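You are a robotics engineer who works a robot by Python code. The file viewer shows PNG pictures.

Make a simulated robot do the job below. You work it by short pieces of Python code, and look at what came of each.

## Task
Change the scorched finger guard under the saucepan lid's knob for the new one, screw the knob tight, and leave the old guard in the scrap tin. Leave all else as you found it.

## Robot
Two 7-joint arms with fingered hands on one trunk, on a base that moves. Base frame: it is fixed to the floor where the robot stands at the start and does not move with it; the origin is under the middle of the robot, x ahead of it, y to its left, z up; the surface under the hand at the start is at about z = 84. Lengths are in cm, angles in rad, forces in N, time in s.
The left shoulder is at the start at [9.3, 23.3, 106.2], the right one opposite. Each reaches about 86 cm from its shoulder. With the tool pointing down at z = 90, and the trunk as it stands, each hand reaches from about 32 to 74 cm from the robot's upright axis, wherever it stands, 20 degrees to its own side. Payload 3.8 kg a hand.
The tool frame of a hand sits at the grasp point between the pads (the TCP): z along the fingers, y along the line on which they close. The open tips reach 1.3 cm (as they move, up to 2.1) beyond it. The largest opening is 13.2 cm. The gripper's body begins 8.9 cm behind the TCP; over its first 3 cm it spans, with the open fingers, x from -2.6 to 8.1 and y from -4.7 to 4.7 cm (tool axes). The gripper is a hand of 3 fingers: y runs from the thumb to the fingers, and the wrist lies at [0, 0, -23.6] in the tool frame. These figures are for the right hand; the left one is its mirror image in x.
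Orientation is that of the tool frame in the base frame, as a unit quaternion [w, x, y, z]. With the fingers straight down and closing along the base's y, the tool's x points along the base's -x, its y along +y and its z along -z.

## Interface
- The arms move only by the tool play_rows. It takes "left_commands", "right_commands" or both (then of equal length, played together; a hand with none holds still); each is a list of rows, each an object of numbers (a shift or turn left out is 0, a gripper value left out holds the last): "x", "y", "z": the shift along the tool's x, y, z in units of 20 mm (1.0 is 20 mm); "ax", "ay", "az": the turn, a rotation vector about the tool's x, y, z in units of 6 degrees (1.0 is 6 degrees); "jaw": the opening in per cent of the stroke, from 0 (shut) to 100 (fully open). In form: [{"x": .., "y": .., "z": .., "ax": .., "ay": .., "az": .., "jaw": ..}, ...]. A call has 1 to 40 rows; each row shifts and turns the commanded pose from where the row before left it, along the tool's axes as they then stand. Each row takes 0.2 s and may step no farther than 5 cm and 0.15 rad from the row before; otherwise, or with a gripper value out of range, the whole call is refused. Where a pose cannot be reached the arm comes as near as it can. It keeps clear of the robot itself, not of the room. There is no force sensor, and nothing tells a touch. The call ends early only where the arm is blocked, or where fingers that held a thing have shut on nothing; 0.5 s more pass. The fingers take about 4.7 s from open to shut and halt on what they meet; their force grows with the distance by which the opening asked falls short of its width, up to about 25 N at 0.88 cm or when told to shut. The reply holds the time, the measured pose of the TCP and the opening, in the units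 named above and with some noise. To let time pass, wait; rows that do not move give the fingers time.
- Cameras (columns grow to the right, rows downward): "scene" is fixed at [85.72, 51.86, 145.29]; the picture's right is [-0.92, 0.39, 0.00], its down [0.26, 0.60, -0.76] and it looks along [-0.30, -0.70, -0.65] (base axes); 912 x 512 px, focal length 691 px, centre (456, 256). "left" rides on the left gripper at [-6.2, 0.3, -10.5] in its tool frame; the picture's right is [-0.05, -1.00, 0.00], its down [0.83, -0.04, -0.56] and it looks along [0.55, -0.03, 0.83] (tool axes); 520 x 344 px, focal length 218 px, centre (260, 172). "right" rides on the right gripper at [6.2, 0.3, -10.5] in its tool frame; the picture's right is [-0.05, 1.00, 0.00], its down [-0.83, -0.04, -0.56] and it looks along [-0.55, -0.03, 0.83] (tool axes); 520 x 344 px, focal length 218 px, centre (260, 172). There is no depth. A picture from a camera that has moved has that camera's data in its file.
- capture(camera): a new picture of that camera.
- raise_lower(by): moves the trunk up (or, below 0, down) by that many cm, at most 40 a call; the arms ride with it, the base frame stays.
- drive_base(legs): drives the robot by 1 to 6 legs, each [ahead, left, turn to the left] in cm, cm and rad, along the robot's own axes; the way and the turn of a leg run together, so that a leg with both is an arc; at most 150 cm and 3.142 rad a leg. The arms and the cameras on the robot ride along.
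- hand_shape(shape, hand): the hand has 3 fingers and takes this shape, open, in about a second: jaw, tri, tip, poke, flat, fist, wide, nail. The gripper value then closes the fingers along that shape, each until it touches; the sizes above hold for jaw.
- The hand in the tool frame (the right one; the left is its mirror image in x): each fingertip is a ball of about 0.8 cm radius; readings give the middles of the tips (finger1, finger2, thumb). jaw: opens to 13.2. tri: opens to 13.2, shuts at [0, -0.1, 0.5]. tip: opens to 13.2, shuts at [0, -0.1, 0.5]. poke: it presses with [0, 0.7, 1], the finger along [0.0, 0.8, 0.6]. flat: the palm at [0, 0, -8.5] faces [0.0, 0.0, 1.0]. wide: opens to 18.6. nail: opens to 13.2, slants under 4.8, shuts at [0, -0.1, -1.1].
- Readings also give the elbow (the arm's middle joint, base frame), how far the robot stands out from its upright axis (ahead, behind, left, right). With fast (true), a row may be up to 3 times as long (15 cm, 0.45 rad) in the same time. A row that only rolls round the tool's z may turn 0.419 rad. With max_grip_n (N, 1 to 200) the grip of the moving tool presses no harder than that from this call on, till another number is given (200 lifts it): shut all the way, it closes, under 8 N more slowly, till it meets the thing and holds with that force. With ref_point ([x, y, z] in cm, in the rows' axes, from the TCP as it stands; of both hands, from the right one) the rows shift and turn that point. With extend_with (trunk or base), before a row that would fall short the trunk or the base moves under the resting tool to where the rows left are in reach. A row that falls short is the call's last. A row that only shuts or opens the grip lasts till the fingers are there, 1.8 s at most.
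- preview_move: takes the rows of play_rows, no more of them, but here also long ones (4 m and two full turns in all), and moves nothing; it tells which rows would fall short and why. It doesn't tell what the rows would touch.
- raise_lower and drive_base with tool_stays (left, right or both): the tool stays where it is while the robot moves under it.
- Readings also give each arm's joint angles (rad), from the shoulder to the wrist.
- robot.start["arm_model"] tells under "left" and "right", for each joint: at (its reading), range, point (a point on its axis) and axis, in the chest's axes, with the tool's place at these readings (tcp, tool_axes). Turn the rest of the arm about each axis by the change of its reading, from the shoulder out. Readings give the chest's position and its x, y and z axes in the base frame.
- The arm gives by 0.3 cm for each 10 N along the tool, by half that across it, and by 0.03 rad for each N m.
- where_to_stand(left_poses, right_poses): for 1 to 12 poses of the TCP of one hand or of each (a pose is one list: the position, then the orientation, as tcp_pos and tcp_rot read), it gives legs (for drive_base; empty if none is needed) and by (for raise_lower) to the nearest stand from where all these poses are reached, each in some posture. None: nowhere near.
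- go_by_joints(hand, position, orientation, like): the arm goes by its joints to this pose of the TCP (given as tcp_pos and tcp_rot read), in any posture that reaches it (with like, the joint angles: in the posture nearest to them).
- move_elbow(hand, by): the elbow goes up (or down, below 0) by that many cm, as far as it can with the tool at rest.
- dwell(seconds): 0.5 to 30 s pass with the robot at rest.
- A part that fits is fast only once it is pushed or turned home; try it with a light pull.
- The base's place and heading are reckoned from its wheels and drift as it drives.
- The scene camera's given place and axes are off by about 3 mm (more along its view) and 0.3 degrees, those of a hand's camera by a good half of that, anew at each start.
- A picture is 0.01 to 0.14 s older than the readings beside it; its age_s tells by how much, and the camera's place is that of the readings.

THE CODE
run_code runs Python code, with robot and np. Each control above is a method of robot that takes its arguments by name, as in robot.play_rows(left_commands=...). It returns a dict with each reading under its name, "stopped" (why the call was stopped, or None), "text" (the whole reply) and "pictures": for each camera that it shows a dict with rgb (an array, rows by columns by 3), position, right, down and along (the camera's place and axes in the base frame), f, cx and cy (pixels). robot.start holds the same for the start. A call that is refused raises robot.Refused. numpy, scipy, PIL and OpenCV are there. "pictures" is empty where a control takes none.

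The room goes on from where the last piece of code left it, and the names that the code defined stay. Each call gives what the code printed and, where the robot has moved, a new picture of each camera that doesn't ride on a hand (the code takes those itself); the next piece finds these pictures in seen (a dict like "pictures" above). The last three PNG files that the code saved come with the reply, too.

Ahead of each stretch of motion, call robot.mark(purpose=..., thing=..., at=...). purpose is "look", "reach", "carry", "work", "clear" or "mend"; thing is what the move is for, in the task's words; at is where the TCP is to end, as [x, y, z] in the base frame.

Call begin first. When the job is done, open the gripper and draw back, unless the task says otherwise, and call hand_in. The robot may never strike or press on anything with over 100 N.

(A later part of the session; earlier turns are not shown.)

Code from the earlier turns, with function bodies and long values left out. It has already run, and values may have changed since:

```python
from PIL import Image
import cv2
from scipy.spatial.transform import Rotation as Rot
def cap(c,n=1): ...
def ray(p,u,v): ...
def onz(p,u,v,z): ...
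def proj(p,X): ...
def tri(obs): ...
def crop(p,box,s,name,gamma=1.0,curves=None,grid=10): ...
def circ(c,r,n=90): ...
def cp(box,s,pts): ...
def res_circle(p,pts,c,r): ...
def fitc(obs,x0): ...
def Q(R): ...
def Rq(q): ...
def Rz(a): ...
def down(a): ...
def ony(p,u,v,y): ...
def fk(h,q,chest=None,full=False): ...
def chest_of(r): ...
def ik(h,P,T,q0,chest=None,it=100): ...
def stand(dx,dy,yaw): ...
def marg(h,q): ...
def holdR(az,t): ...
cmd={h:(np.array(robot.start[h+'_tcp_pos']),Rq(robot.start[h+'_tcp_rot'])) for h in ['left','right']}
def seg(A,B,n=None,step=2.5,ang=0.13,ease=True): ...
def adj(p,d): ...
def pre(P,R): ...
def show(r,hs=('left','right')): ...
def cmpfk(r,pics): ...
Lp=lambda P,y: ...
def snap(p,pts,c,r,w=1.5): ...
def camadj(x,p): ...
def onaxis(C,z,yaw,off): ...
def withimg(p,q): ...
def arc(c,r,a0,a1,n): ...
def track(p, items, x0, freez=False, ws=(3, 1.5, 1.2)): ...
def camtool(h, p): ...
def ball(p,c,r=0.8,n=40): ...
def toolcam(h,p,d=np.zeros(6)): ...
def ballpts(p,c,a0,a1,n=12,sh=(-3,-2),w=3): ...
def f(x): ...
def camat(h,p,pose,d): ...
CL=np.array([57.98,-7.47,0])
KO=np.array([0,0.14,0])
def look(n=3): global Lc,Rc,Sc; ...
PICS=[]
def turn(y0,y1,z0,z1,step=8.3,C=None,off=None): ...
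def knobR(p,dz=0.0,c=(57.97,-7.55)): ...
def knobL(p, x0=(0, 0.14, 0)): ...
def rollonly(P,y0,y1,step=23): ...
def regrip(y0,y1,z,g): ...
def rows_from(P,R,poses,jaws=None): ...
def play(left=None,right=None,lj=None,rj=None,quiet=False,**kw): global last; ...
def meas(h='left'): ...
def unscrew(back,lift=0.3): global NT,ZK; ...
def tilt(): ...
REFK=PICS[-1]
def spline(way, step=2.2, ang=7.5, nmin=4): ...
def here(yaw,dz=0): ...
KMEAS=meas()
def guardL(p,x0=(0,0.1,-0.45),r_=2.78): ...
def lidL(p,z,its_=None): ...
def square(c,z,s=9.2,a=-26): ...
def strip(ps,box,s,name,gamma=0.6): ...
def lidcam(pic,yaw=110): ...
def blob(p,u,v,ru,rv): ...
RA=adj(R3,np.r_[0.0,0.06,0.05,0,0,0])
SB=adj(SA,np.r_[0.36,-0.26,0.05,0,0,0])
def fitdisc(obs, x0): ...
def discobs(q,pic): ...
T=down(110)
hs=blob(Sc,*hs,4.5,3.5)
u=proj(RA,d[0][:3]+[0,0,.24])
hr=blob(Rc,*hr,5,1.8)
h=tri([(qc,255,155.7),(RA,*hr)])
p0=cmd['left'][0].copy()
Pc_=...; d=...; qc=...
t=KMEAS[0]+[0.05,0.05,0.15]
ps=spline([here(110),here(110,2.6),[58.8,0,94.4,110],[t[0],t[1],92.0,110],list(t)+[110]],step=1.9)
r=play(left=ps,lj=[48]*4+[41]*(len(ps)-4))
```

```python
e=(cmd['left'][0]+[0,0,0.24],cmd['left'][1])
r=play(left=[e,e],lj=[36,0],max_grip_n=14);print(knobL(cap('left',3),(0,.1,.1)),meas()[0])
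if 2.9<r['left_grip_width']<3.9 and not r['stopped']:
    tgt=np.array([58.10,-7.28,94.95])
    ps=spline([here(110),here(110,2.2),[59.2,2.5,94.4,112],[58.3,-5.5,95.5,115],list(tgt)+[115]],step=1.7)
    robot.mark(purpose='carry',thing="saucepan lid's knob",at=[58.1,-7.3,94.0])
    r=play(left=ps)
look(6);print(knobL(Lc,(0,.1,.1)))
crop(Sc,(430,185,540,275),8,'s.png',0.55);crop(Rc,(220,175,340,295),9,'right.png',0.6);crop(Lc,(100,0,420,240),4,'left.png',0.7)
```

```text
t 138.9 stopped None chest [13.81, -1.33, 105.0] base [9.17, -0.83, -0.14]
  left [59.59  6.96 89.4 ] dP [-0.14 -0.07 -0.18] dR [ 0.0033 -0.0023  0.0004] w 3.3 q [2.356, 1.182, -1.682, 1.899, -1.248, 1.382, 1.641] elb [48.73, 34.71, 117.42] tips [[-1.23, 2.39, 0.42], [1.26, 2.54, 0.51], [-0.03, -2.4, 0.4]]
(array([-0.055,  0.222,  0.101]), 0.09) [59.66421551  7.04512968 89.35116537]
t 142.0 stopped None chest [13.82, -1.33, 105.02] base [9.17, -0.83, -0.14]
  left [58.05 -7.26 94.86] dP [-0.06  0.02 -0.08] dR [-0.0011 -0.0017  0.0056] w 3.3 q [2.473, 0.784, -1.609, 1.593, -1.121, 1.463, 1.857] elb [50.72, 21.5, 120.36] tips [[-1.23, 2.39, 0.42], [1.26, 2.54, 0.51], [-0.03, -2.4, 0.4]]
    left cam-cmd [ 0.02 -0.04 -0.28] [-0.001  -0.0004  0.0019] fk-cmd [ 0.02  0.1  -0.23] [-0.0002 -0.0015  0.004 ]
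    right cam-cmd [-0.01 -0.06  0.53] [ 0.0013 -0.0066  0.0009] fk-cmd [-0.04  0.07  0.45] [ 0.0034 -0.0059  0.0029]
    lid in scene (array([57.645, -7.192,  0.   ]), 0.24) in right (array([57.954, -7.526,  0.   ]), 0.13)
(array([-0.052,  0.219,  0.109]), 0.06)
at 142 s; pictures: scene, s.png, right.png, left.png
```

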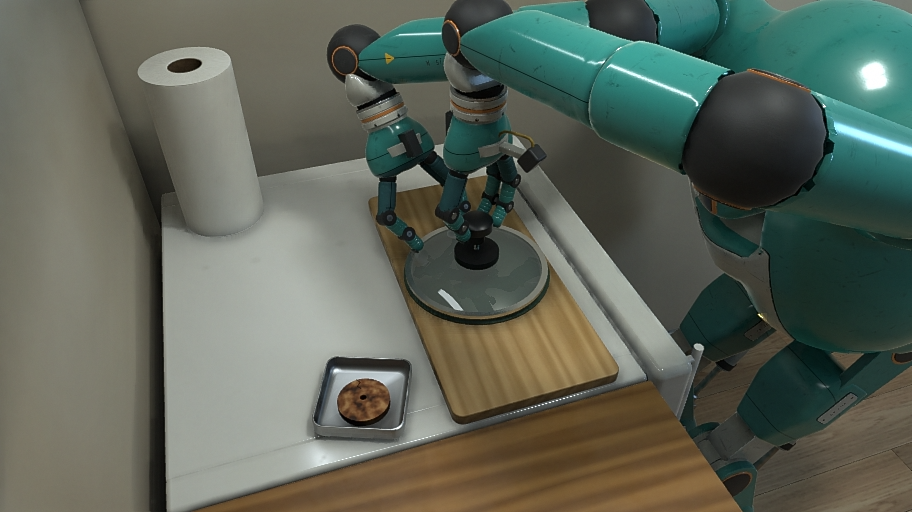

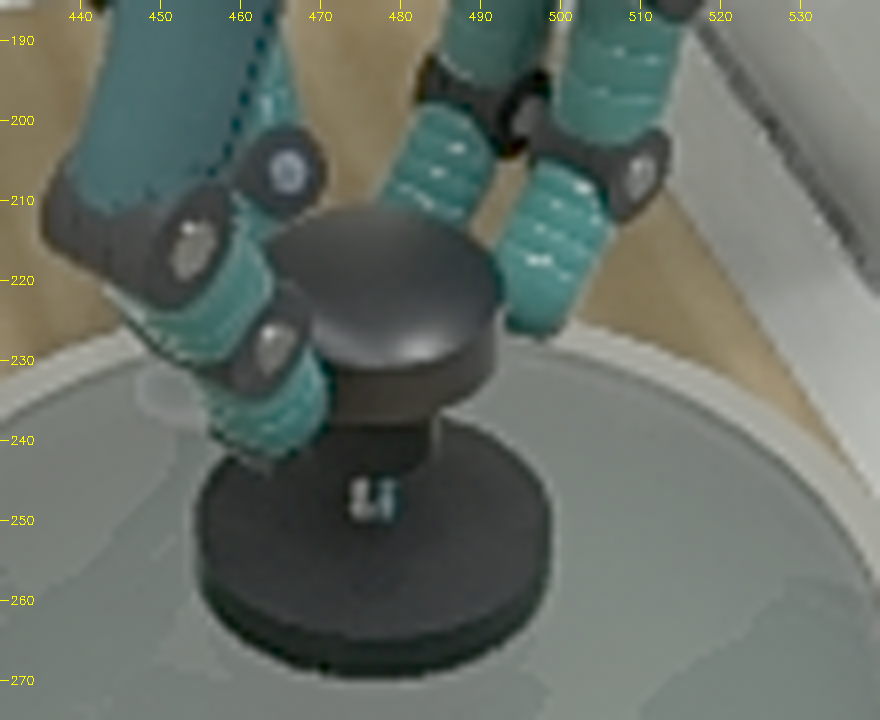

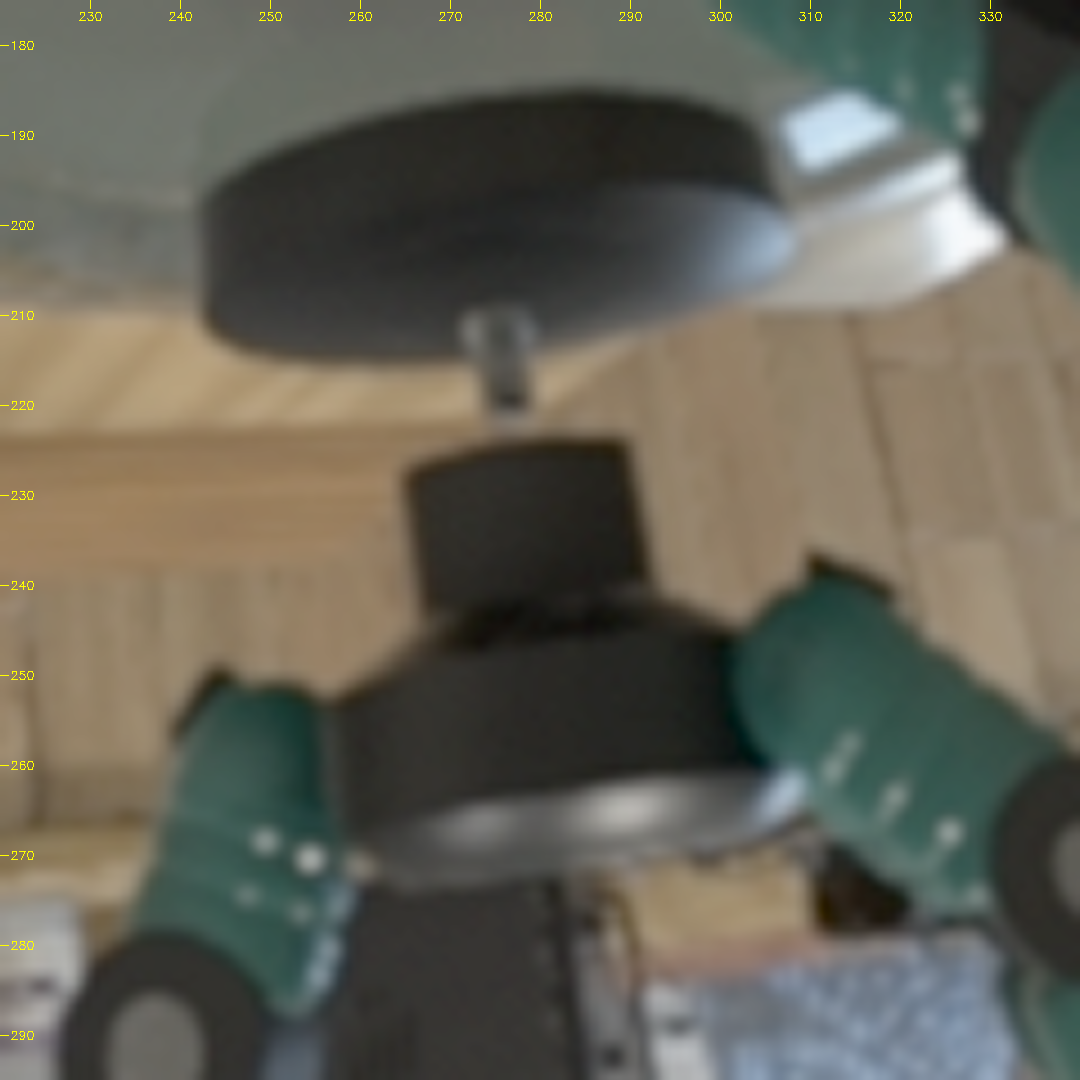

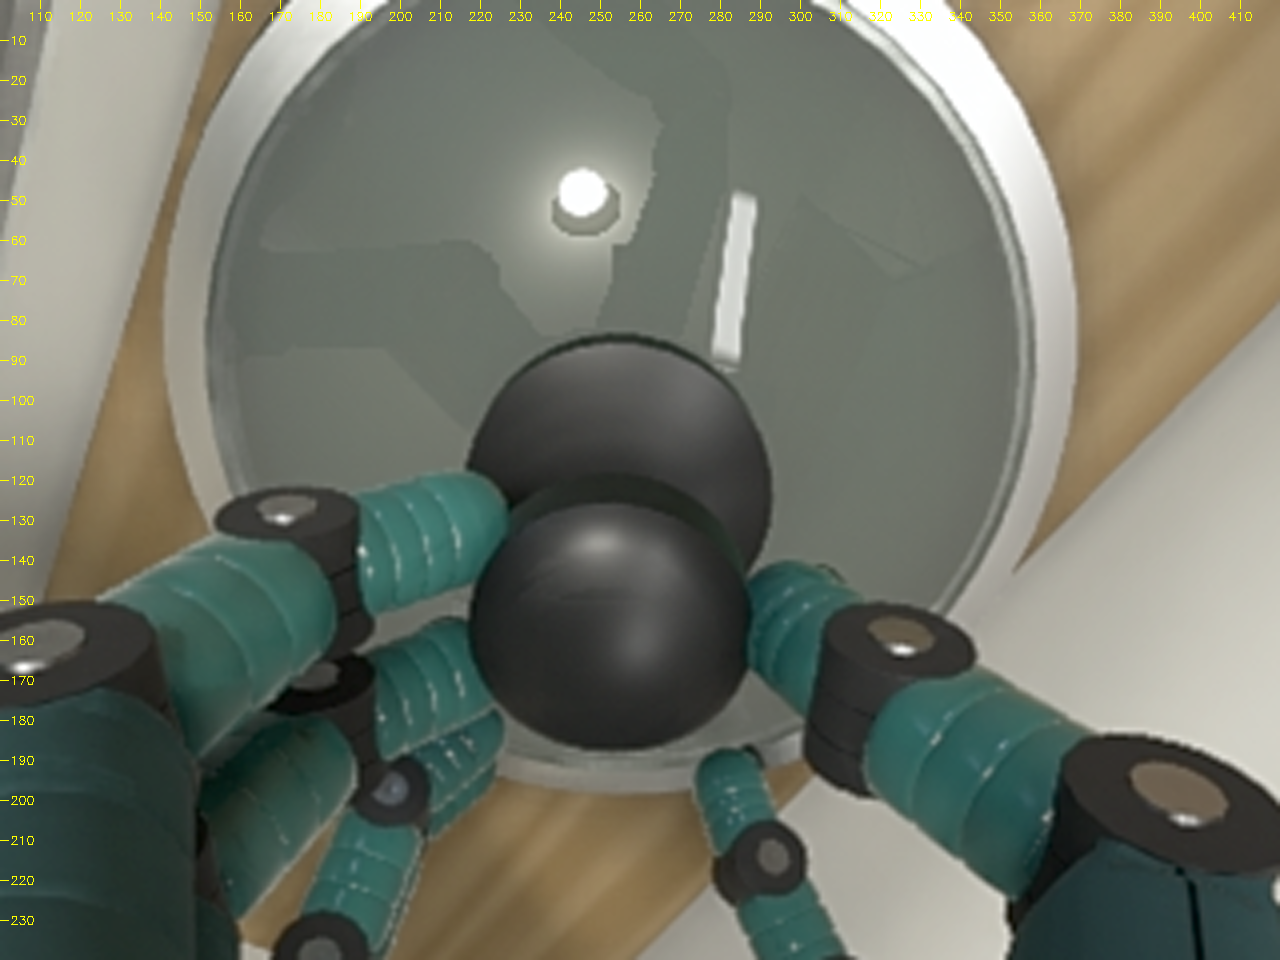

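```python
def knobobs(q,pic):
    r_=withimg(RA,pic[3]);s_=withimg(SB,pic[4])
    return [(q,1,-110,0,24),(q,0,75,145,14),(q,1,65,155,14),(r_,1,-100,-30,12),(r_,0,-115,-100,4),(r_,0,-25,0,5),(s_,0,55,130,10),(s_,1,55,150,10),(s_,1,-110,-60,8)]
def neck(p,v0,v1):
    a=p['rgb'].astype(float).mean(2);out=[]
    for v in range(v0,v1):
        row=a[v,256:300];lo=np.median(row[17:27]);e=[]
        for side in (row[:22][::-1],row[22:]):
            i=np.argmax(side>lo+30);hi=side[min(i+3,len(side)-1)];m=(lo+hi)/2;i=np.argmax(side>m);e.append(i-.5+(m-side[i-1])/(side[i]-side[i-1]))
        out.append((v+.5,278+(e[1]-e[0])/2,e[0]+e[1]))
    o=np.array(out);k=np.polyfit(o[:,0],o[:,1],1);ax=proj(RA,[[58.02,-7.375,91],[58.02,-7.375,93]]);ka=np.polyfit(ax[:,1],ax[:,0],1)
    return dict(off=round(o[:,1].mean()-np.polyval(ka,o[:,0].mean()),2),slope=round(k[0]-ka[0],3),w=o[:,2].mean().round(2))
for i,pic in enumerate(PICS[:8]):
    yw=np.degrees(np.arctan2(-pic[0]['left'][1][1,0],-pic[0]['left'][1][0,0]))
    if abs(yw-115)<2:
        q,P_,_=lidcam(pic,115);print(i,P_.round(2),fitdisc(knobobs(q,pic),[58.03,-7.4,93.7,0,0,2.0,1.1]),neck(pic[3],216,223))
q,P_,T_=lidcam(PICS[-1],115);d=fitdisc(knobobs(q,PICS[-1]),[58.0,-7.4,94.95,0,0,2.0,1.1]);print('now',P_.round(2),d,neck(Rc,229,238),T_.T@(d[0][:3]-P_))
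print('refk',neck(REFK[3],225,231))
```

```text
2 [58.15 -7.33 93.48] (array([ 5.7968e+01, -7.3930e+00,  9.3666e+01,  1.2000e-02, -2.0000e-03,
        1.9960e+00,  1.0960e+00]), 0.29) {'off': np.float64(0.24), 'slope': np.float64(-0.007), 'w': np.float64(25.7)}
5 [58.12 -7.38 93.52] (array([ 5.7939e+01, -7.3920e+00,  9.3765e+01,  1.2000e-02,  2.0000e-03,
        1.9960e+00,  1.0780e+00]), 0.28) {'off': np.float64(0.7), 'slope': np.float64(0.03), 'w': np.float64(25.82)}
now [58.12 -7.31 94.75] (array([ 5.7960e+01, -7.5230e+00,  9.4902e+01,  1.7000e-02, -4.0000e-03,
        1.9990e+00,  1.0940e+00]), 0.18) {'off': np.float64(0.12), 'slope': np.float64(0.008), 'w': np.float64(26.67)} [ 0.12825914  0.23836118 -0.15336018]
refk {'off': np.float64(-0.76), 'slope': np.float64(-0.001), 'w': np.float64(26.13)}
at 142 s; pictures: none, as the robot has not moved
```

```python
T=down(115)
def knobfit(z):
    q,P_,T_=lidcam(PICS[-1],115);d=fitdisc(knobobs(q,PICS[-1]),[57.96,-7.4,z,0,0,2.0,1.1]);print('knob',P_.round(2),d[0].tolist(),d[1],'rise',round(d[0][2]-93.59,3));return d[0]
r=play(left=[(cmd['left'][0]+[0.0,0.12,-0.24],T)]);look(6);d=knobfit(94.66);print(neck(Rc,227,235))
if np.hypot(d[0]-57.955,d[1]+7.39)<0.07:
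    p0=cmd['left'][0].copy()
    r=play(left=[(p0-[0,0,z],T) for z in (0.2,0.4,0.58,0.72)]);look(6);d=knobfit(94.12);print(neck(Rc,221,228),knobL(Lc,(0,.2,.1)))
crop(Sc,(430,185,540,275),8,'s.png',0.55);crop(Rc,(220,175,340,295),9,'right.png',0.6)
```

```text
t 142.6 stopped None chest [13.82, -1.32, 105.02] base [9.17, -0.83, -0.14]
  left [57.97 -7.18 94.55] dP [-0.15 -0.02 -0.15] dR [-0.0017  0.0011  0.0012] w 3.3 q [2.47, 0.789, -1.611, 1.602, -1.124, 1.457, 1.859] elb [50.83, 21.76, 120.18] tips [[-1.23, 2.39, 0.42], [1.26, 2.54, 0.51], [-0.03, -2.4, 0.4]]
    left cam-cmd [ 0.04 -0.05 -0.14] [-0.0017 -0.001   0.0031] fk-cmd [-0.03  0.13 -0.22] [-0.0015 -0.0015  0.0038]
    right cam-cmd [-0.   -0.05  0.53] [ 0.002  -0.0079  0.0002] fk-cmd [-0.03  0.06  0.43] [ 0.0045 -0.0076  0.0013]
    lid in scene (array([57.649, -7.191,  0.   ]), 0.25) in right (array([57.938, -7.528,  0.   ]), 0.09)
knob [58.08 -7.24 94.54] [57.92, -7.446, 94.714, 0.017, -0.001, 1.998, 1.082] 0.23 rise 1.124
{'off': np.float64(0.62), 'slope': np.float64(0.012), 'w': np.float64(26.4)}
t 143.5 stopped None chest [13.81, -1.31, 105.02] base [9.17, -0.83, -0.14]
  left [58.07 -7.12 93.87] dP [-0.05  0.04 -0.11] dR [-0.0017  0.0011  0.0012] w 3.31 q [2.461, 0.787, -1.614, 1.607, -1.131, 1.447, 1.862] elb [51.11, 21.92, 119.94] tips [[-1.23, 2.39, 0.42], [1.26, 2.54, 0.51], [-0.03, -2.4, 0.4]]
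    left cam-cmd [ 0.04 -0.03 -0.07] [-0.0021 -0.001   0.0015] fk-cmd [-0.04  0.1  -0.07] [-0.0024 -0.0002  0.0033]
    right cam-cmd [-0.01 -0.06  0.55] [ 0.0001 -0.0059  0.0014] fk-cmd [-0.    0.07  0.51] [ 0.0016 -0.0078  0.0044]
    lid in scene (array([57.648, -7.192,  0.   ]), 0.25) in right (array([57.951, -7.528,  0.   ]), 0.09)
knob [58.11 -7.22 93.98] [57.967, -7.431, 94.164, 0.025, 0.012, 2.002, 1.075] 0.23 rise 0.574
{'off': np.float64(0.26), 'slope': np.float64(0.001), 'w': np.float64(25.88)} (array([-0.056,  0.206,  0.104]), 0.07)
at 143 s; pictures: scene, s.png, right.png
```

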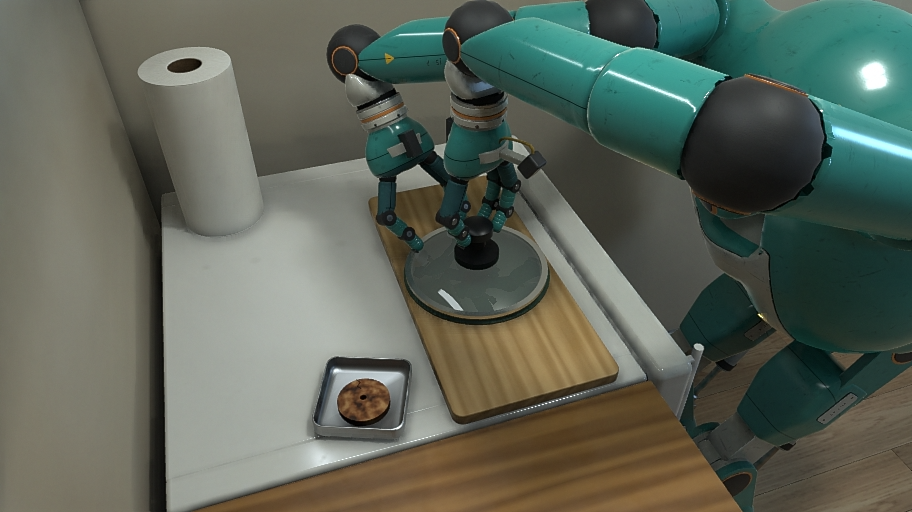

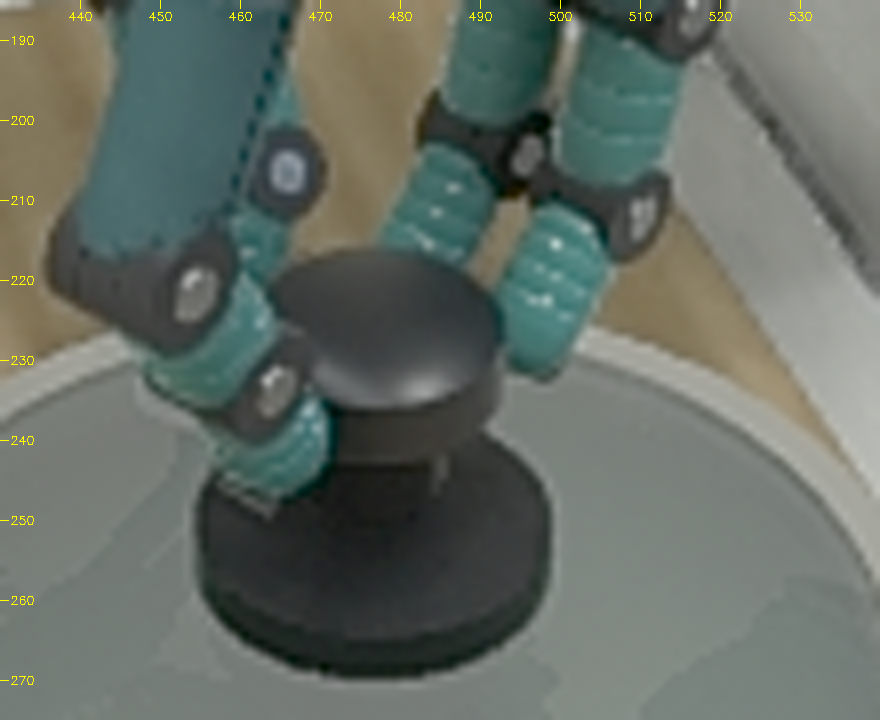

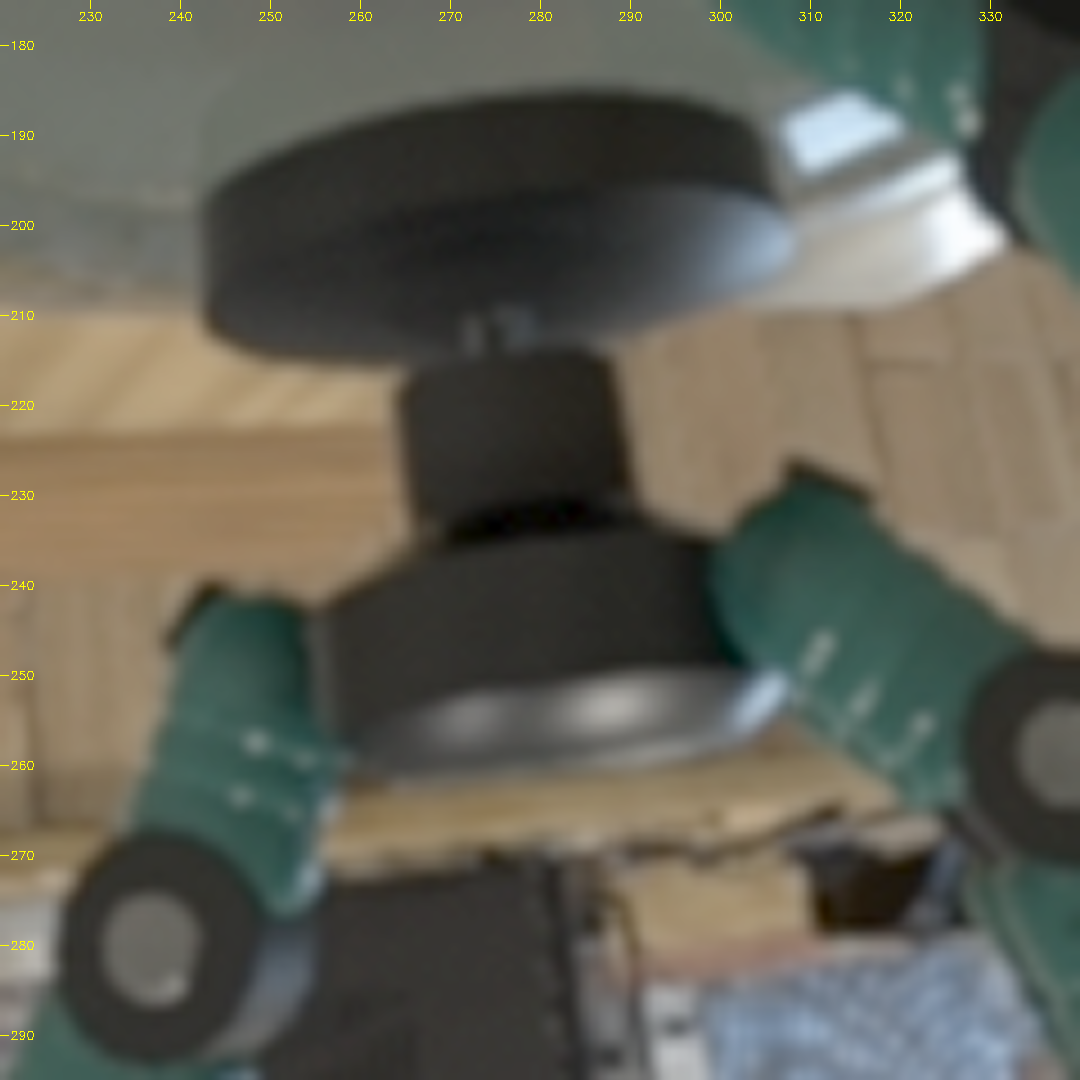

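```python
off=np.array([0.12,0.21,0]);CS=cmd['left'][0]+cmd['left'][1]@off;z0=cmd['left'][0][2];print(CS)
KSET=PICS[-1]
robot.mark(purpose='work',thing="saucepan lid's knob",at=[58.0,-7.3,93.4])
r=play(left=turn(115,-65,z0-0.04,z0-0.10,8.3,CS,off));look(6);print(knobR(KSET[3],0.57),knobR(Rc,0.52))
mid_=PICS[-1]
r=play(left=turn(-65,-165,z0-0.10,z0-0.13,8.4,CS,off));look(6);print(knobR(Rc,0.5),knobL(Lc,(0,.2,.1)))
def stripl(ps,box,s,name,gamma=0.55):
    x0,y0,x1,y1=box;ims=[]
    for p in ps:
        a=(((p['rgb'][y0:y1,x0:x1]/255.)**gamma)*255).astype(np.uint8);a=cv2.resize(a,None,fx=s,fy=s,interpolation=cv2.INTER_CUBIC).copy()
        for y in range((y0//5+1)*5,y1,5): cv2.line(a,(0,(y-y0)*s),(8,(y-y0)*s),(255,255,0),1);cv2.putText(a,str(y),(10,(y-y0)*s+4),0,0.4,(255,255,0),1)
        ims.append(a)
    Image.fromarray(np.hstack(ims)).save(name)
stripl([KSET[3],mid_[3],Rc],(250,180,305,270),9,'right.png');stripl([KSET[4],mid_[4],Sc],(452,208,502,272),10,'s.png')
```

```text
[57.97756422 -7.35897271 93.98429725]
t 148.3 stopped None chest [13.91, -1.47, 105.19] base [9.17, -0.83, -0.14]
  left [57.73 -7.57 93.77] dP [-0.12 -0.01 -0.11] dR [-0.0005 -0.0045 -0.0071] w 3.35 q [2.243, 0.752, -1.295, 1.607, -1.328, 1.658, -1.201] elb [53.45, 21.85, 114.19] tips [[-1.23, 2.39, 0.42], [1.26, 2.54, 0.51], [-0.03, -2.4, 0.4]]
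    left cam-cmd [ 0.11  0.04 -0.08] [-0.0008 -0.0065 -0.0064] fk-cmd [ 0.13 -0.03  0.09] [ 0.0002 -0.0054 -0.005 ]
    right cam-cmd [-0.19 -0.24  0.52] [-0.0004 -0.003   0.0043] fk-cmd [ 0.05 -0.15  0.58] [ 0.0001 -0.0049  0.0042]
    lid in scene (array([57.645, -7.196,  0.   ]), 0.22) in right (array([57.97 , -7.521,  0.   ]), 0.07)
(array([58.002, -7.498,  0.   ]), [np.float64(0.526), np.float64(0.544), np.float64(0.184)]) (array([58.025, -7.488,  0.   ]), [np.float64(0.462), np.float64(0.454), np.float64(0.09)])
t 151.2 stopped None chest [13.89, -1.48, 105.14] base [9.17, -0.83, -0.14]
  left [57.81 -7.2  93.94] dP [ 0.01 -0.    0.1 ] dR [-0.0034 -0.0045 -0.0048] w 3.39 q [2.162, 0.738, -1.178, 1.616, -1.393, 1.738, -2.929] elb [53.59, 21.95, 111.9] tips [[-1.15, 2.37, 0.41], [1.26, 2.54, 0.51], [-0.03, -2.4, 0.4]]
    left cam-cmd [ 0.14  0.05 -0.1 ] [-0.0029 -0.0046 -0.0049] fk-cmd [ 0.1  -0.07  0.06] [-0.0035 -0.002  -0.0039]
    right cam-cmd [-0.09 -0.12  0.6 ] [ 0.0024 -0.0072  0.0027] fk-cmd [ 0.05 -0.13  0.61] [ 0.0018 -0.007   0.0025]
    lid in scene (array([57.643, -7.197,  0.   ]), 0.22) in right (array([57.964, -7.526,  0.   ]), 0.12)
(array([58.027, -7.498,  0.   ]), [np.float64(-0.141), np.float64(0.104), np.float64(0.034)]) (array([-0.039,  0.207,  0.193]), 0.07)
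at 151 s; pictures: scene, right.png, s.png
```

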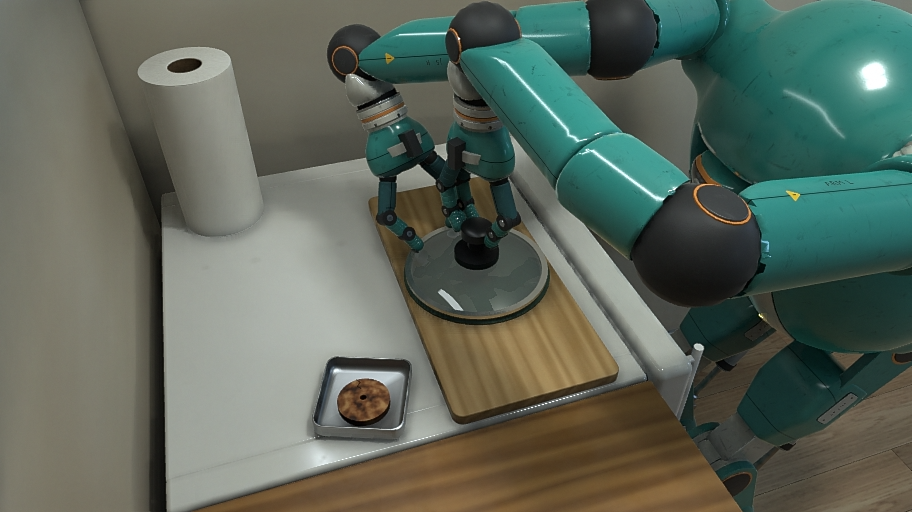

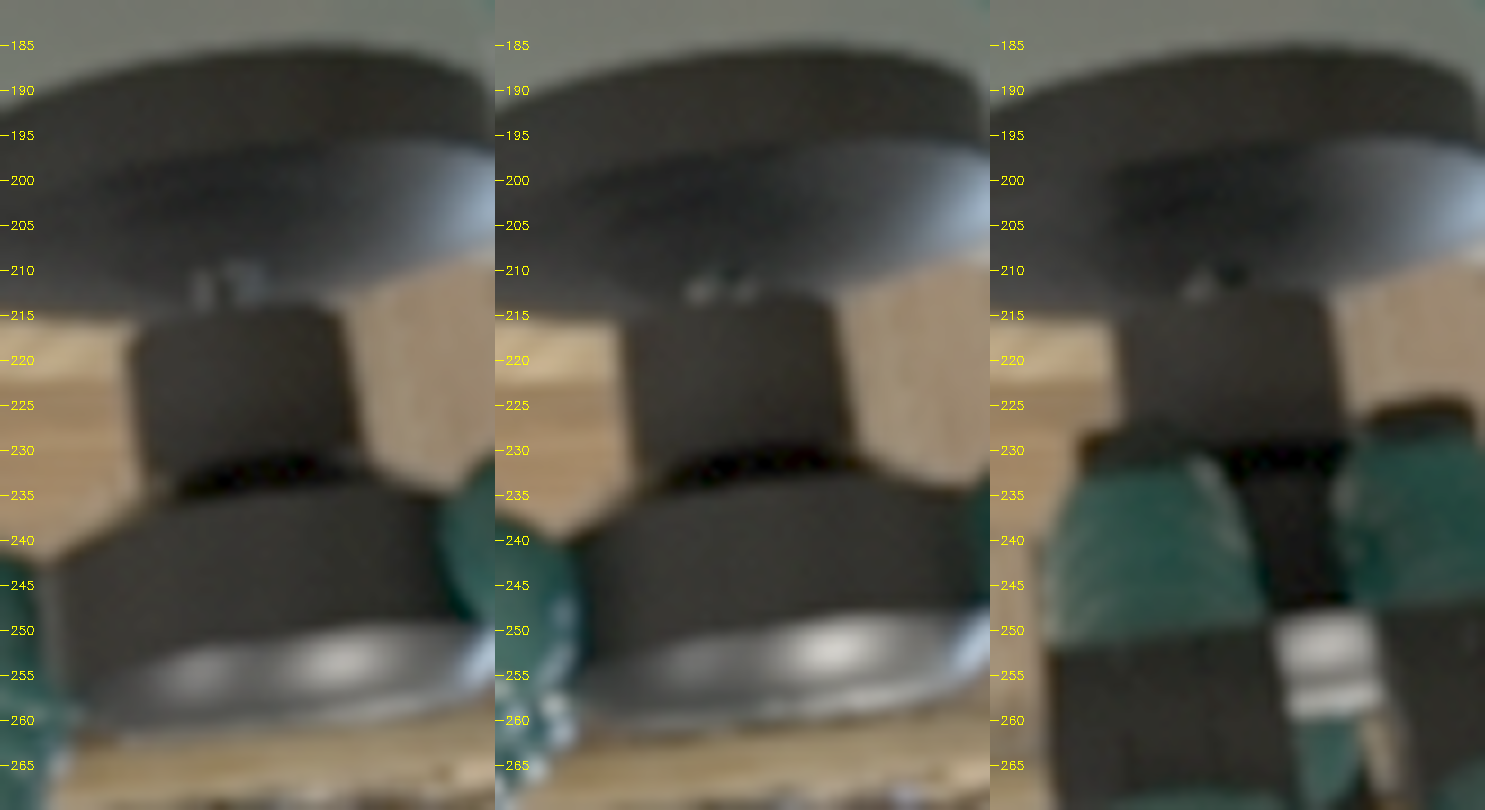

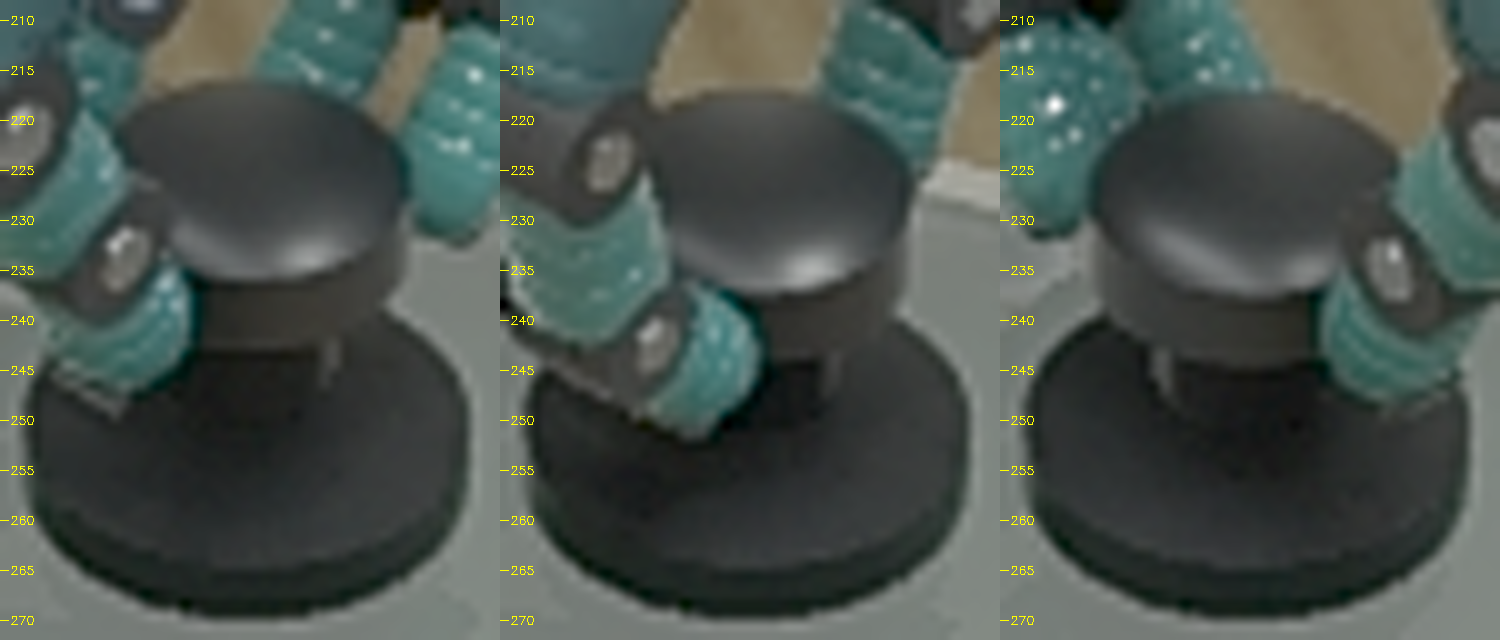

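```python
def vedge(p,u0,u1,v0,v1,sign):
    a=p['rgb'].astype(float).mean(2)[v0:v1,u0:u1].mean(1);g=np.diff(a)*sign;i=g.argmax();j=np.arange(max(0,i-2),min(len(g),i+3));w=np.clip(g[j],0,None)
    return v0+1+(j@w)/w.sum()
def rise(p): return round(((vedge(p,283,289,236,252,1)-vedge(p,278,290,180,192,-1))-H0)/13.3,3)
H0=0;H0=rise(PICS[0][3])*13.3;print(H0,rise(Rc))
ZS=93.92
def screwback(z,g,up=0.1):
    a=(cmd['left'][0]+[0,0,up],cmd['left'][1]);yw=np.degrees(np.arctan2(-a[1][1,0],-a[1][0,0]))
    ps=[a]+rollonly(a[0],yw,175)
    r=play(left=[cmd['left']]+ps,lj=42,quiet=True)
    assert not r['stopped']
    P,T=meas();print('free offset',(P-cmd['left'][0]).round(2),Rot.from_matrix(T@cmd['left'][1].T).as_rotvec().round(4))
    cmd['left']=(cmd['left'][0]+(P-cmd['left'][0])*[.5,.5,.7],cmd['left'][1])
    b=onaxis(CL,z,175,KO)
    r=play(left=[b,b],lj=[42,0],quiet=True,max_grip_n=g);print('in grip',r['left_grip_width'],knobL(cap('left',3)))
    assert not r['stopped'] and 2.8<r['left_grip_width']<3.8
CL=np.array([57.98,-7.42,0]);KO=np.array([0.02,0.16,0])
h=rise(Rc)
for k in range(3):
    z=93.42+h;screwback(z,16,0.08 if k==0 else 0)
    r=play(left=turn(175,-165,z-0.02,z-0.12,8.51));look(4);h1=rise(Rc);print('RISE',h1)
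    if r['stopped'] or not(0.04<h-h1<0.16): h=h1;break
    h=h1
crop(Sc,(430,185,540,275),8,'s.png',0.55);crop(Rc,(220,175,340,295),8,'right.png',0.6)
```

```text
58.054500000000004 0.471
free offset [ 0.02 -0.01 -0.04] [ 0.0001 -0.0007 -0.0011]
in grip 3.18 (array([0.124, 0.176, 0.224]), 0.13)
t 166.4 stopped None chest [13.92, -1.46, 105.19] base [9.17, -0.83, -0.14]
  left [57.96 -7.31 93.74] dP [ 0.04 -0.04 -0.04] dR [ 0.001  -0.0079  0.0014] w 3.08 q [2.171, 0.738, -1.197, 1.613, -1.389, 1.728, -2.929] elb [53.46, 21.75, 112.29] tips [[-1.19, 2.4, 0.45], [1.24, 2.32, 0.44], [0.02, -2.4, 0.35]]
    left cam-cmd [ 0.09  0.21 -0.09] [ 0.0012 -0.0058  0.0001] fk-cmd [ 0.11  0.01 -0.01] [ 0.0016 -0.0045 -0.0008]
    right cam-cmd [-0.27 -0.13  0.71] [ 0.0043 -0.0099  0.002 ] fk-cmd [ 0.06 -0.07  0.55] [ 0.0033 -0.0094  0.0013]
    lid in scene (array([57.638, -7.201,  0.   ]), 0.2) in right (array([57.904, -7.51 ,  0.   ]), 0.12)
RISE 0.374
free offset [-0.11 -0.07 -0.09] [ 0.0028 -0.0007  0.0008]
in grip 3.14 (array([0.098, 0.207, 0.175]), 0.11)
t 181.2 stopped None chest [13.82, -1.48, 105.16] base [9.17, -0.83, -0.14]
  left [58.06 -7.21 93.65] dP [ 0.13  0.06 -0.03] dR [ 0.0022 -0.0017 -0.0028] w 3.21 q [2.154, 0.73, -1.175, 1.606, -1.401, 1.747, -2.934] elb [53.51, 21.69, 111.83] tips [[-1.26, 2.36, 0.49], [1.25, 2.29, 0.5], [0.03, -2.44, 0.39]]
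    left cam-cmd [ 0.13  0.   -0.18] [ 0.0016 -0.0014 -0.0034] fk-cmd [ 0.07  0.02 -0.  ] [ 0.0042  0.     -0.004 ]
    right cam-cmd [-0.28 -0.15  0.73] [ 0.0039 -0.009   0.002 ] fk-cmd [-0.01 -0.16  0.5 ] [ 0.0038 -0.0081 -0.0017]
    lid in scene (array([57.631, -7.201,  0.   ]), 0.18) in right (array([57.928, -7.518,  0.   ]), 0.12)
RISE 0.264
free offset [ 0.11 -0.05 -0.02] [ 0.0032 -0.0033  0.0008]
in grip 3.3 (array([0.085, 0.212, 0.166]), 0.19)
t 196.3 stopped None chest [13.8, -1.44, 105.21] base [9.17, -0.83, -0.14]
  left [57.92 -7.18 93.58] dP [-0.    0.09  0.02] dR [ 0.0003 -0.002  -0.0048] w 3.29 q [2.152, 0.733, -1.173, 1.613, -1.403, 1.745, -2.93] elb [53.46, 21.82, 111.31] tips [[-1.3, 2.39, 0.51], [1.18, 2.58, 0.5], [-0.03, -2.37, 0.51]]
    left cam-cmd [ 0.11  0.12 -0.07] [ 0.0026 -0.0016 -0.0012] fk-cmd [-0.    0.1   0.12] [ 0.0018 -0.0017 -0.0034]
    right cam-cmd [-0.28 -0.13  0.71] [ 0.0041 -0.0087  0.0026] fk-cmd [-0.04 -0.04  0.59] [ 0.0029 -0.009   0.0005]
    lid in scene (array([57.659, -7.19 ,  0.   ]), 0.33) in right (array([57.925, -7.511,  0.   ]), 0.12)
RISE 0.175
at 196 s; pictures: scene, s.png, right.png
```

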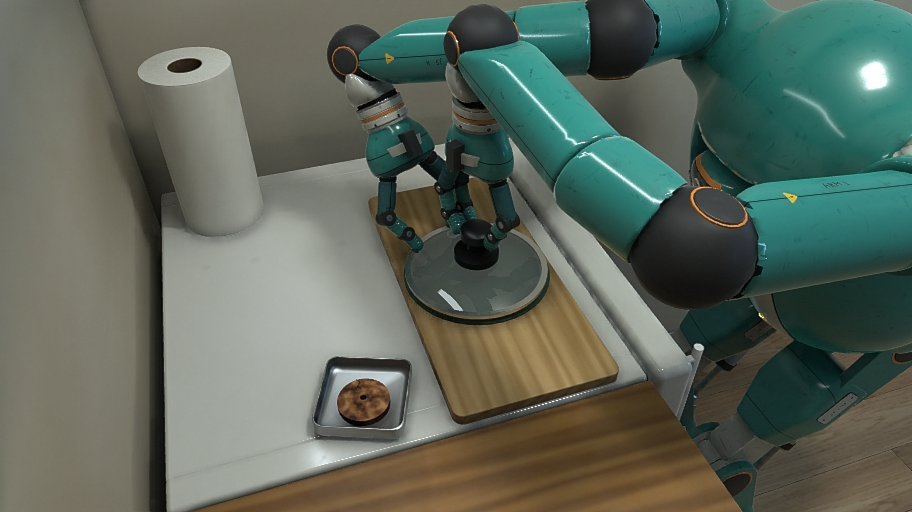

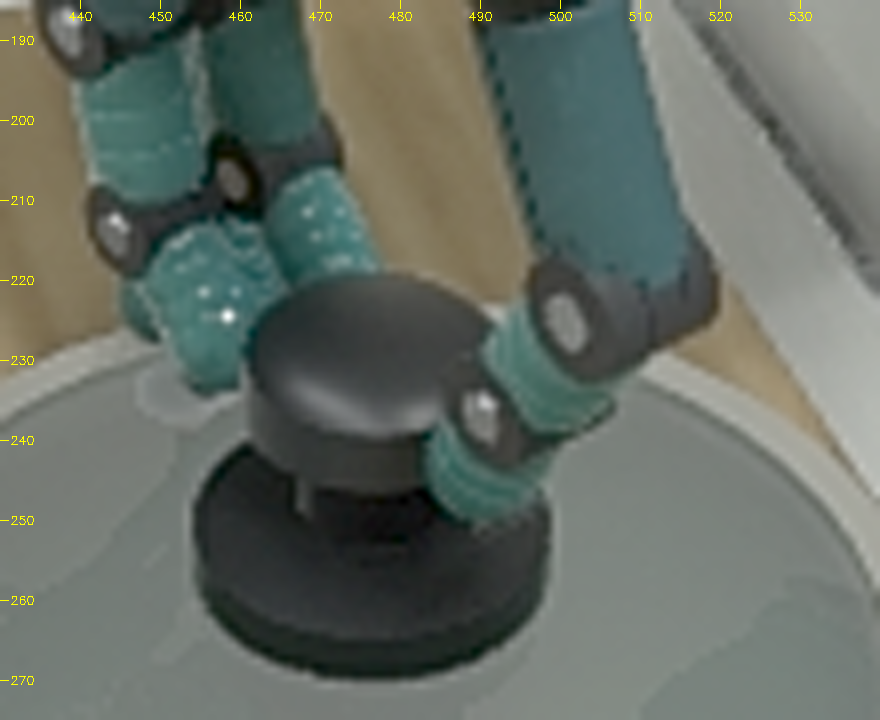

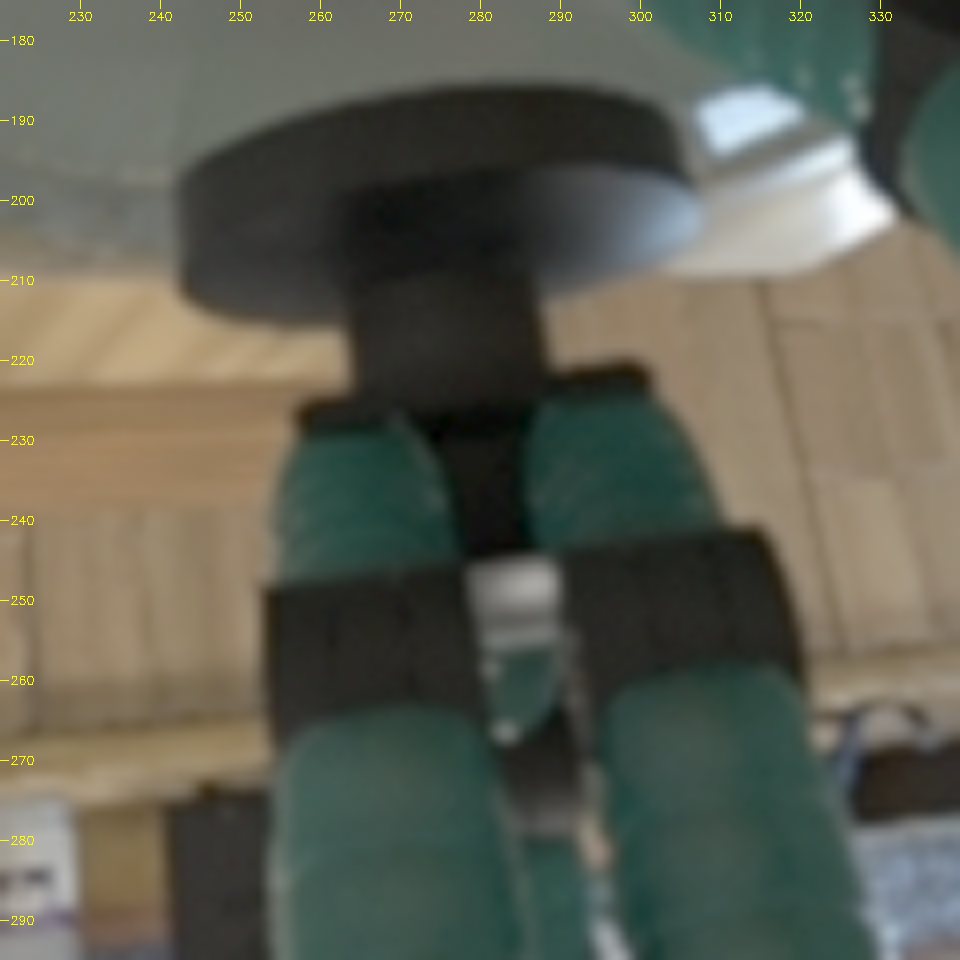

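```python
z=93.42+h;screwback(z,16,0)
r=play(left=turn(175,-165,z-0.02,z-0.12,8.51));look(4);h=rise(Rc);print('RISE',h)
def lag():
    P,T=meas();return Rot.from_matrix(T@cmd['left'][1].T).as_rotvec()[2].round(4)
print('lag',lag())
z=93.42+h;screwback(z,25,0);yw=175
for y1 in (25,-20,-65,-100,-135,-165):
    r=play(left=turn(yw,y1,z-0.02-0.1*(175-yw)/340,z-0.02-0.1*(175-y1)/340,8.4));yw=y1;look(3);l=lag();print('yaw',yw,'lag',l,knobL(Lc))
    if r['stopped'] or l>0.006: break
crop(Sc,(400,190,560,335),6,'s.png',0.55);crop(Rc,(220,175,340,295),8,'right.png',0.6);crop(Lc,(150,80,360,210),6,'left.png',0.7)
```

```text
free offset [-0.05  0.    0.03] [0.0037 0.0005 0.0005]
in grip 3.16 (array([0.081, 0.193, 0.241]), 0.12)
t 211.5 stopped None chest [13.82, -1.42, 105.26] base [9.17, -0.83, -0.14]
  left [57.95 -7.15 93.43] dP [ 0.04  0.13 -0.05] dR [ 0.      0.     -0.0028] w 3.15 q [2.143, 0.73, -1.169, 1.613, -1.408, 1.744, -2.929] elb [53.69, 21.79, 111.49] tips [[-1.15, 2.34, 0.51], [1.18, 2.35, 0.52], [-0.04, -2.3, 0.41]]
    left cam-cmd [ 0.14  0.03 -0.15] [-0.0013  0.0004 -0.0036] fk-cmd [ 0.01  0.06 -0.02] [-0.0003  0.0013 -0.0027]
    right cam-cmd [-0.15 -0.12  0.67] [-0.0007 -0.0033  0.0037] fk-cmd [-0.06 -0.09  0.55] [ 0.0001 -0.0023  0.0023]
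    lid in scene (array([57.66 , -7.203,  0.   ]), 0.29) in right (array([57.936, -7.513,  0.   ]), 0.1)
RISE 0.067
lag -0.003
free offset [ 0.06  0.05 -0.01] [ 0.0048  0.0003 -0.0019]
in grip 3.24 (array([-0.004,  0.194,  0.178]), 0.12)
t 222.0 stopped None chest [13.84, -1.44, 105.22] base [9.17, -0.83, -0.14]
  left [58.05 -7.45 93.35] dP [-0.02  0.1  -0.07] dR [ 0.0009 -0.0039 -0.0051] w 3.24 q [2.318, 0.77, -1.422, 1.606, -1.262, 1.566, 0.339] elb [52.41, 21.83, 116.21] tips [[-1.26, 2.21, 0.52], [1.18, 2.4, 0.47], [-0.01, -2.42, 0.48]]
    left cam-cmd [ 0.07  0.06 -0.09] [-0.0011 -0.0013 -0.0052] fk-cmd [0.09 0.08 0.1 ] [-0.0008 -0.0044 -0.0055]
    right cam-cmd [-0.11 -0.11  0.67] [ 0.0006 -0.0048  0.0037] fk-cmd [-0.03 -0.08  0.56] [ 0.0025 -0.005   0.0022]
    lid in scene (array([57.655, -7.191,  0.   ]), 0.32) in right (array([57.903, -7.515,  0.   ]), 0.1)
yaw 25 lag -0.0053 (array([0.011, 0.198, 0.192]), 0.1)
t 223.7 stopped None chest [13.81, -1.45, 105.22] base [9.17, -0.83, -0.14]
  left [58.04 -7.61 93.41] dP [ 0.1  -0.04 -0.01] dR [-0.0007 -0.0039  0.0013] w 3.13 q [2.262, 0.757, -1.339, 1.606, -1.311, 1.621, -0.422] elb [52.98, 21.92, 114.71] tips [[-1.26, 2.21, 0.52], [1.18, 2.4, 0.47], [0.04, -2.31, 0.36]]
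    left cam-cmd [ 0.23  0.05 -0.05] [-0.0014 -0.0037 -0.0007] fk-cmd [ 0.1  -0.06  0.11] [-0.0022 -0.0047 -0.0011]
    right cam-cmd [-0.11 -0.08  0.52] [ 0.0032 -0.007   0.0021] fk-cmd [-0.05 -0.1   0.65] [ 0.0045 -0.0076 -0.0006]
    lid in scene (array([57.66 , -7.196,  0.   ]), 0.34) in right (array([57.94 , -7.513,  0.   ]), 0.09)
yaw -20 lag -0.0001 (array([-0.   ,  0.218,  0.177]), 0.09)
t 225.3 stopped None chest [13.82, -1.45, 105.2] base [9.17, -0.83, -0.14]
  left [57.9  -7.48 93.39] dP [ 0.05  0.02 -0.01] dR [-0.0028 -0.0006  0.0056] w 3.1 q [2.222, 0.75, -1.281, 1.613, -1.34, 1.66, -1.187] elb [53.47, 21.9, 113.4] tips [[-1.26, 2.21, 0.52], [1.18, 2.4, 0.47], [0.04, -2.31, 0.36]]
    left cam-cmd [ 0.11 -0.   -0.01] [-0.0029 -0.0005  0.006 ] fk-cmd [-0.06 -0.07  0.06] [-0.003   0.0006  0.0045]
    right cam-cmd [-0.08 -0.08  0.53] [ 0.003  -0.0078  0.0017] fk-cmd [-0.05 -0.1   0.62] [ 0.0045 -0.0072 -0.0005]
    lid in scene (array([57.658, -7.191,  0.   ]), 0.33) in right (array([57.924, -7.513,  0.   ]), 0.13)
yaw -65 lag 0.0054 (array([0.015, 0.225, 0.211]), 0.13)
t 226.8 stopped None chest [13.9, -1.46, 105.04] base [9.17, -0.83, -0.14]
  left [57.86 -7.17 93.47] dP [0.03 0.23 0.07] dR [ 0.0013 -0.0015  0.01  ] w 3.08 q [2.208, 0.752, -1.253, 1.62, -1.354, 1.682, -1.789] elb [53.19, 22.18, 112.99] tips [[-1.26, 2.21, 0.52], [1.18, 2.4, 0.47], [0.04, -2.31, 0.36]]
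    left cam-cmd [ 0.07  0.19 -0.01] [-0.0005 -0.003   0.0091] fk-cmd [0.   0.05 0.08] [-0.0021 -0.0015  0.0071]
    right cam-cmd [-0.06 -0.17  0.48] [ 0.0033 -0.0074 -0.0039] fk-cmd [ 0.06 -0.1   0.62] [ 0.0029 -0.0077 -0.0048]
    lid in scene (array([57.642, -7.143,  0.   ]), 0.56) in right (array([57.863, -7.556,  0.   ]), 0.13)
yaw -100 lag 0.0087 (array([-0.007,  0.248,  0.181]), 0.1)
at 227 s; pictures: scene, s.png, right.png, left.png
```

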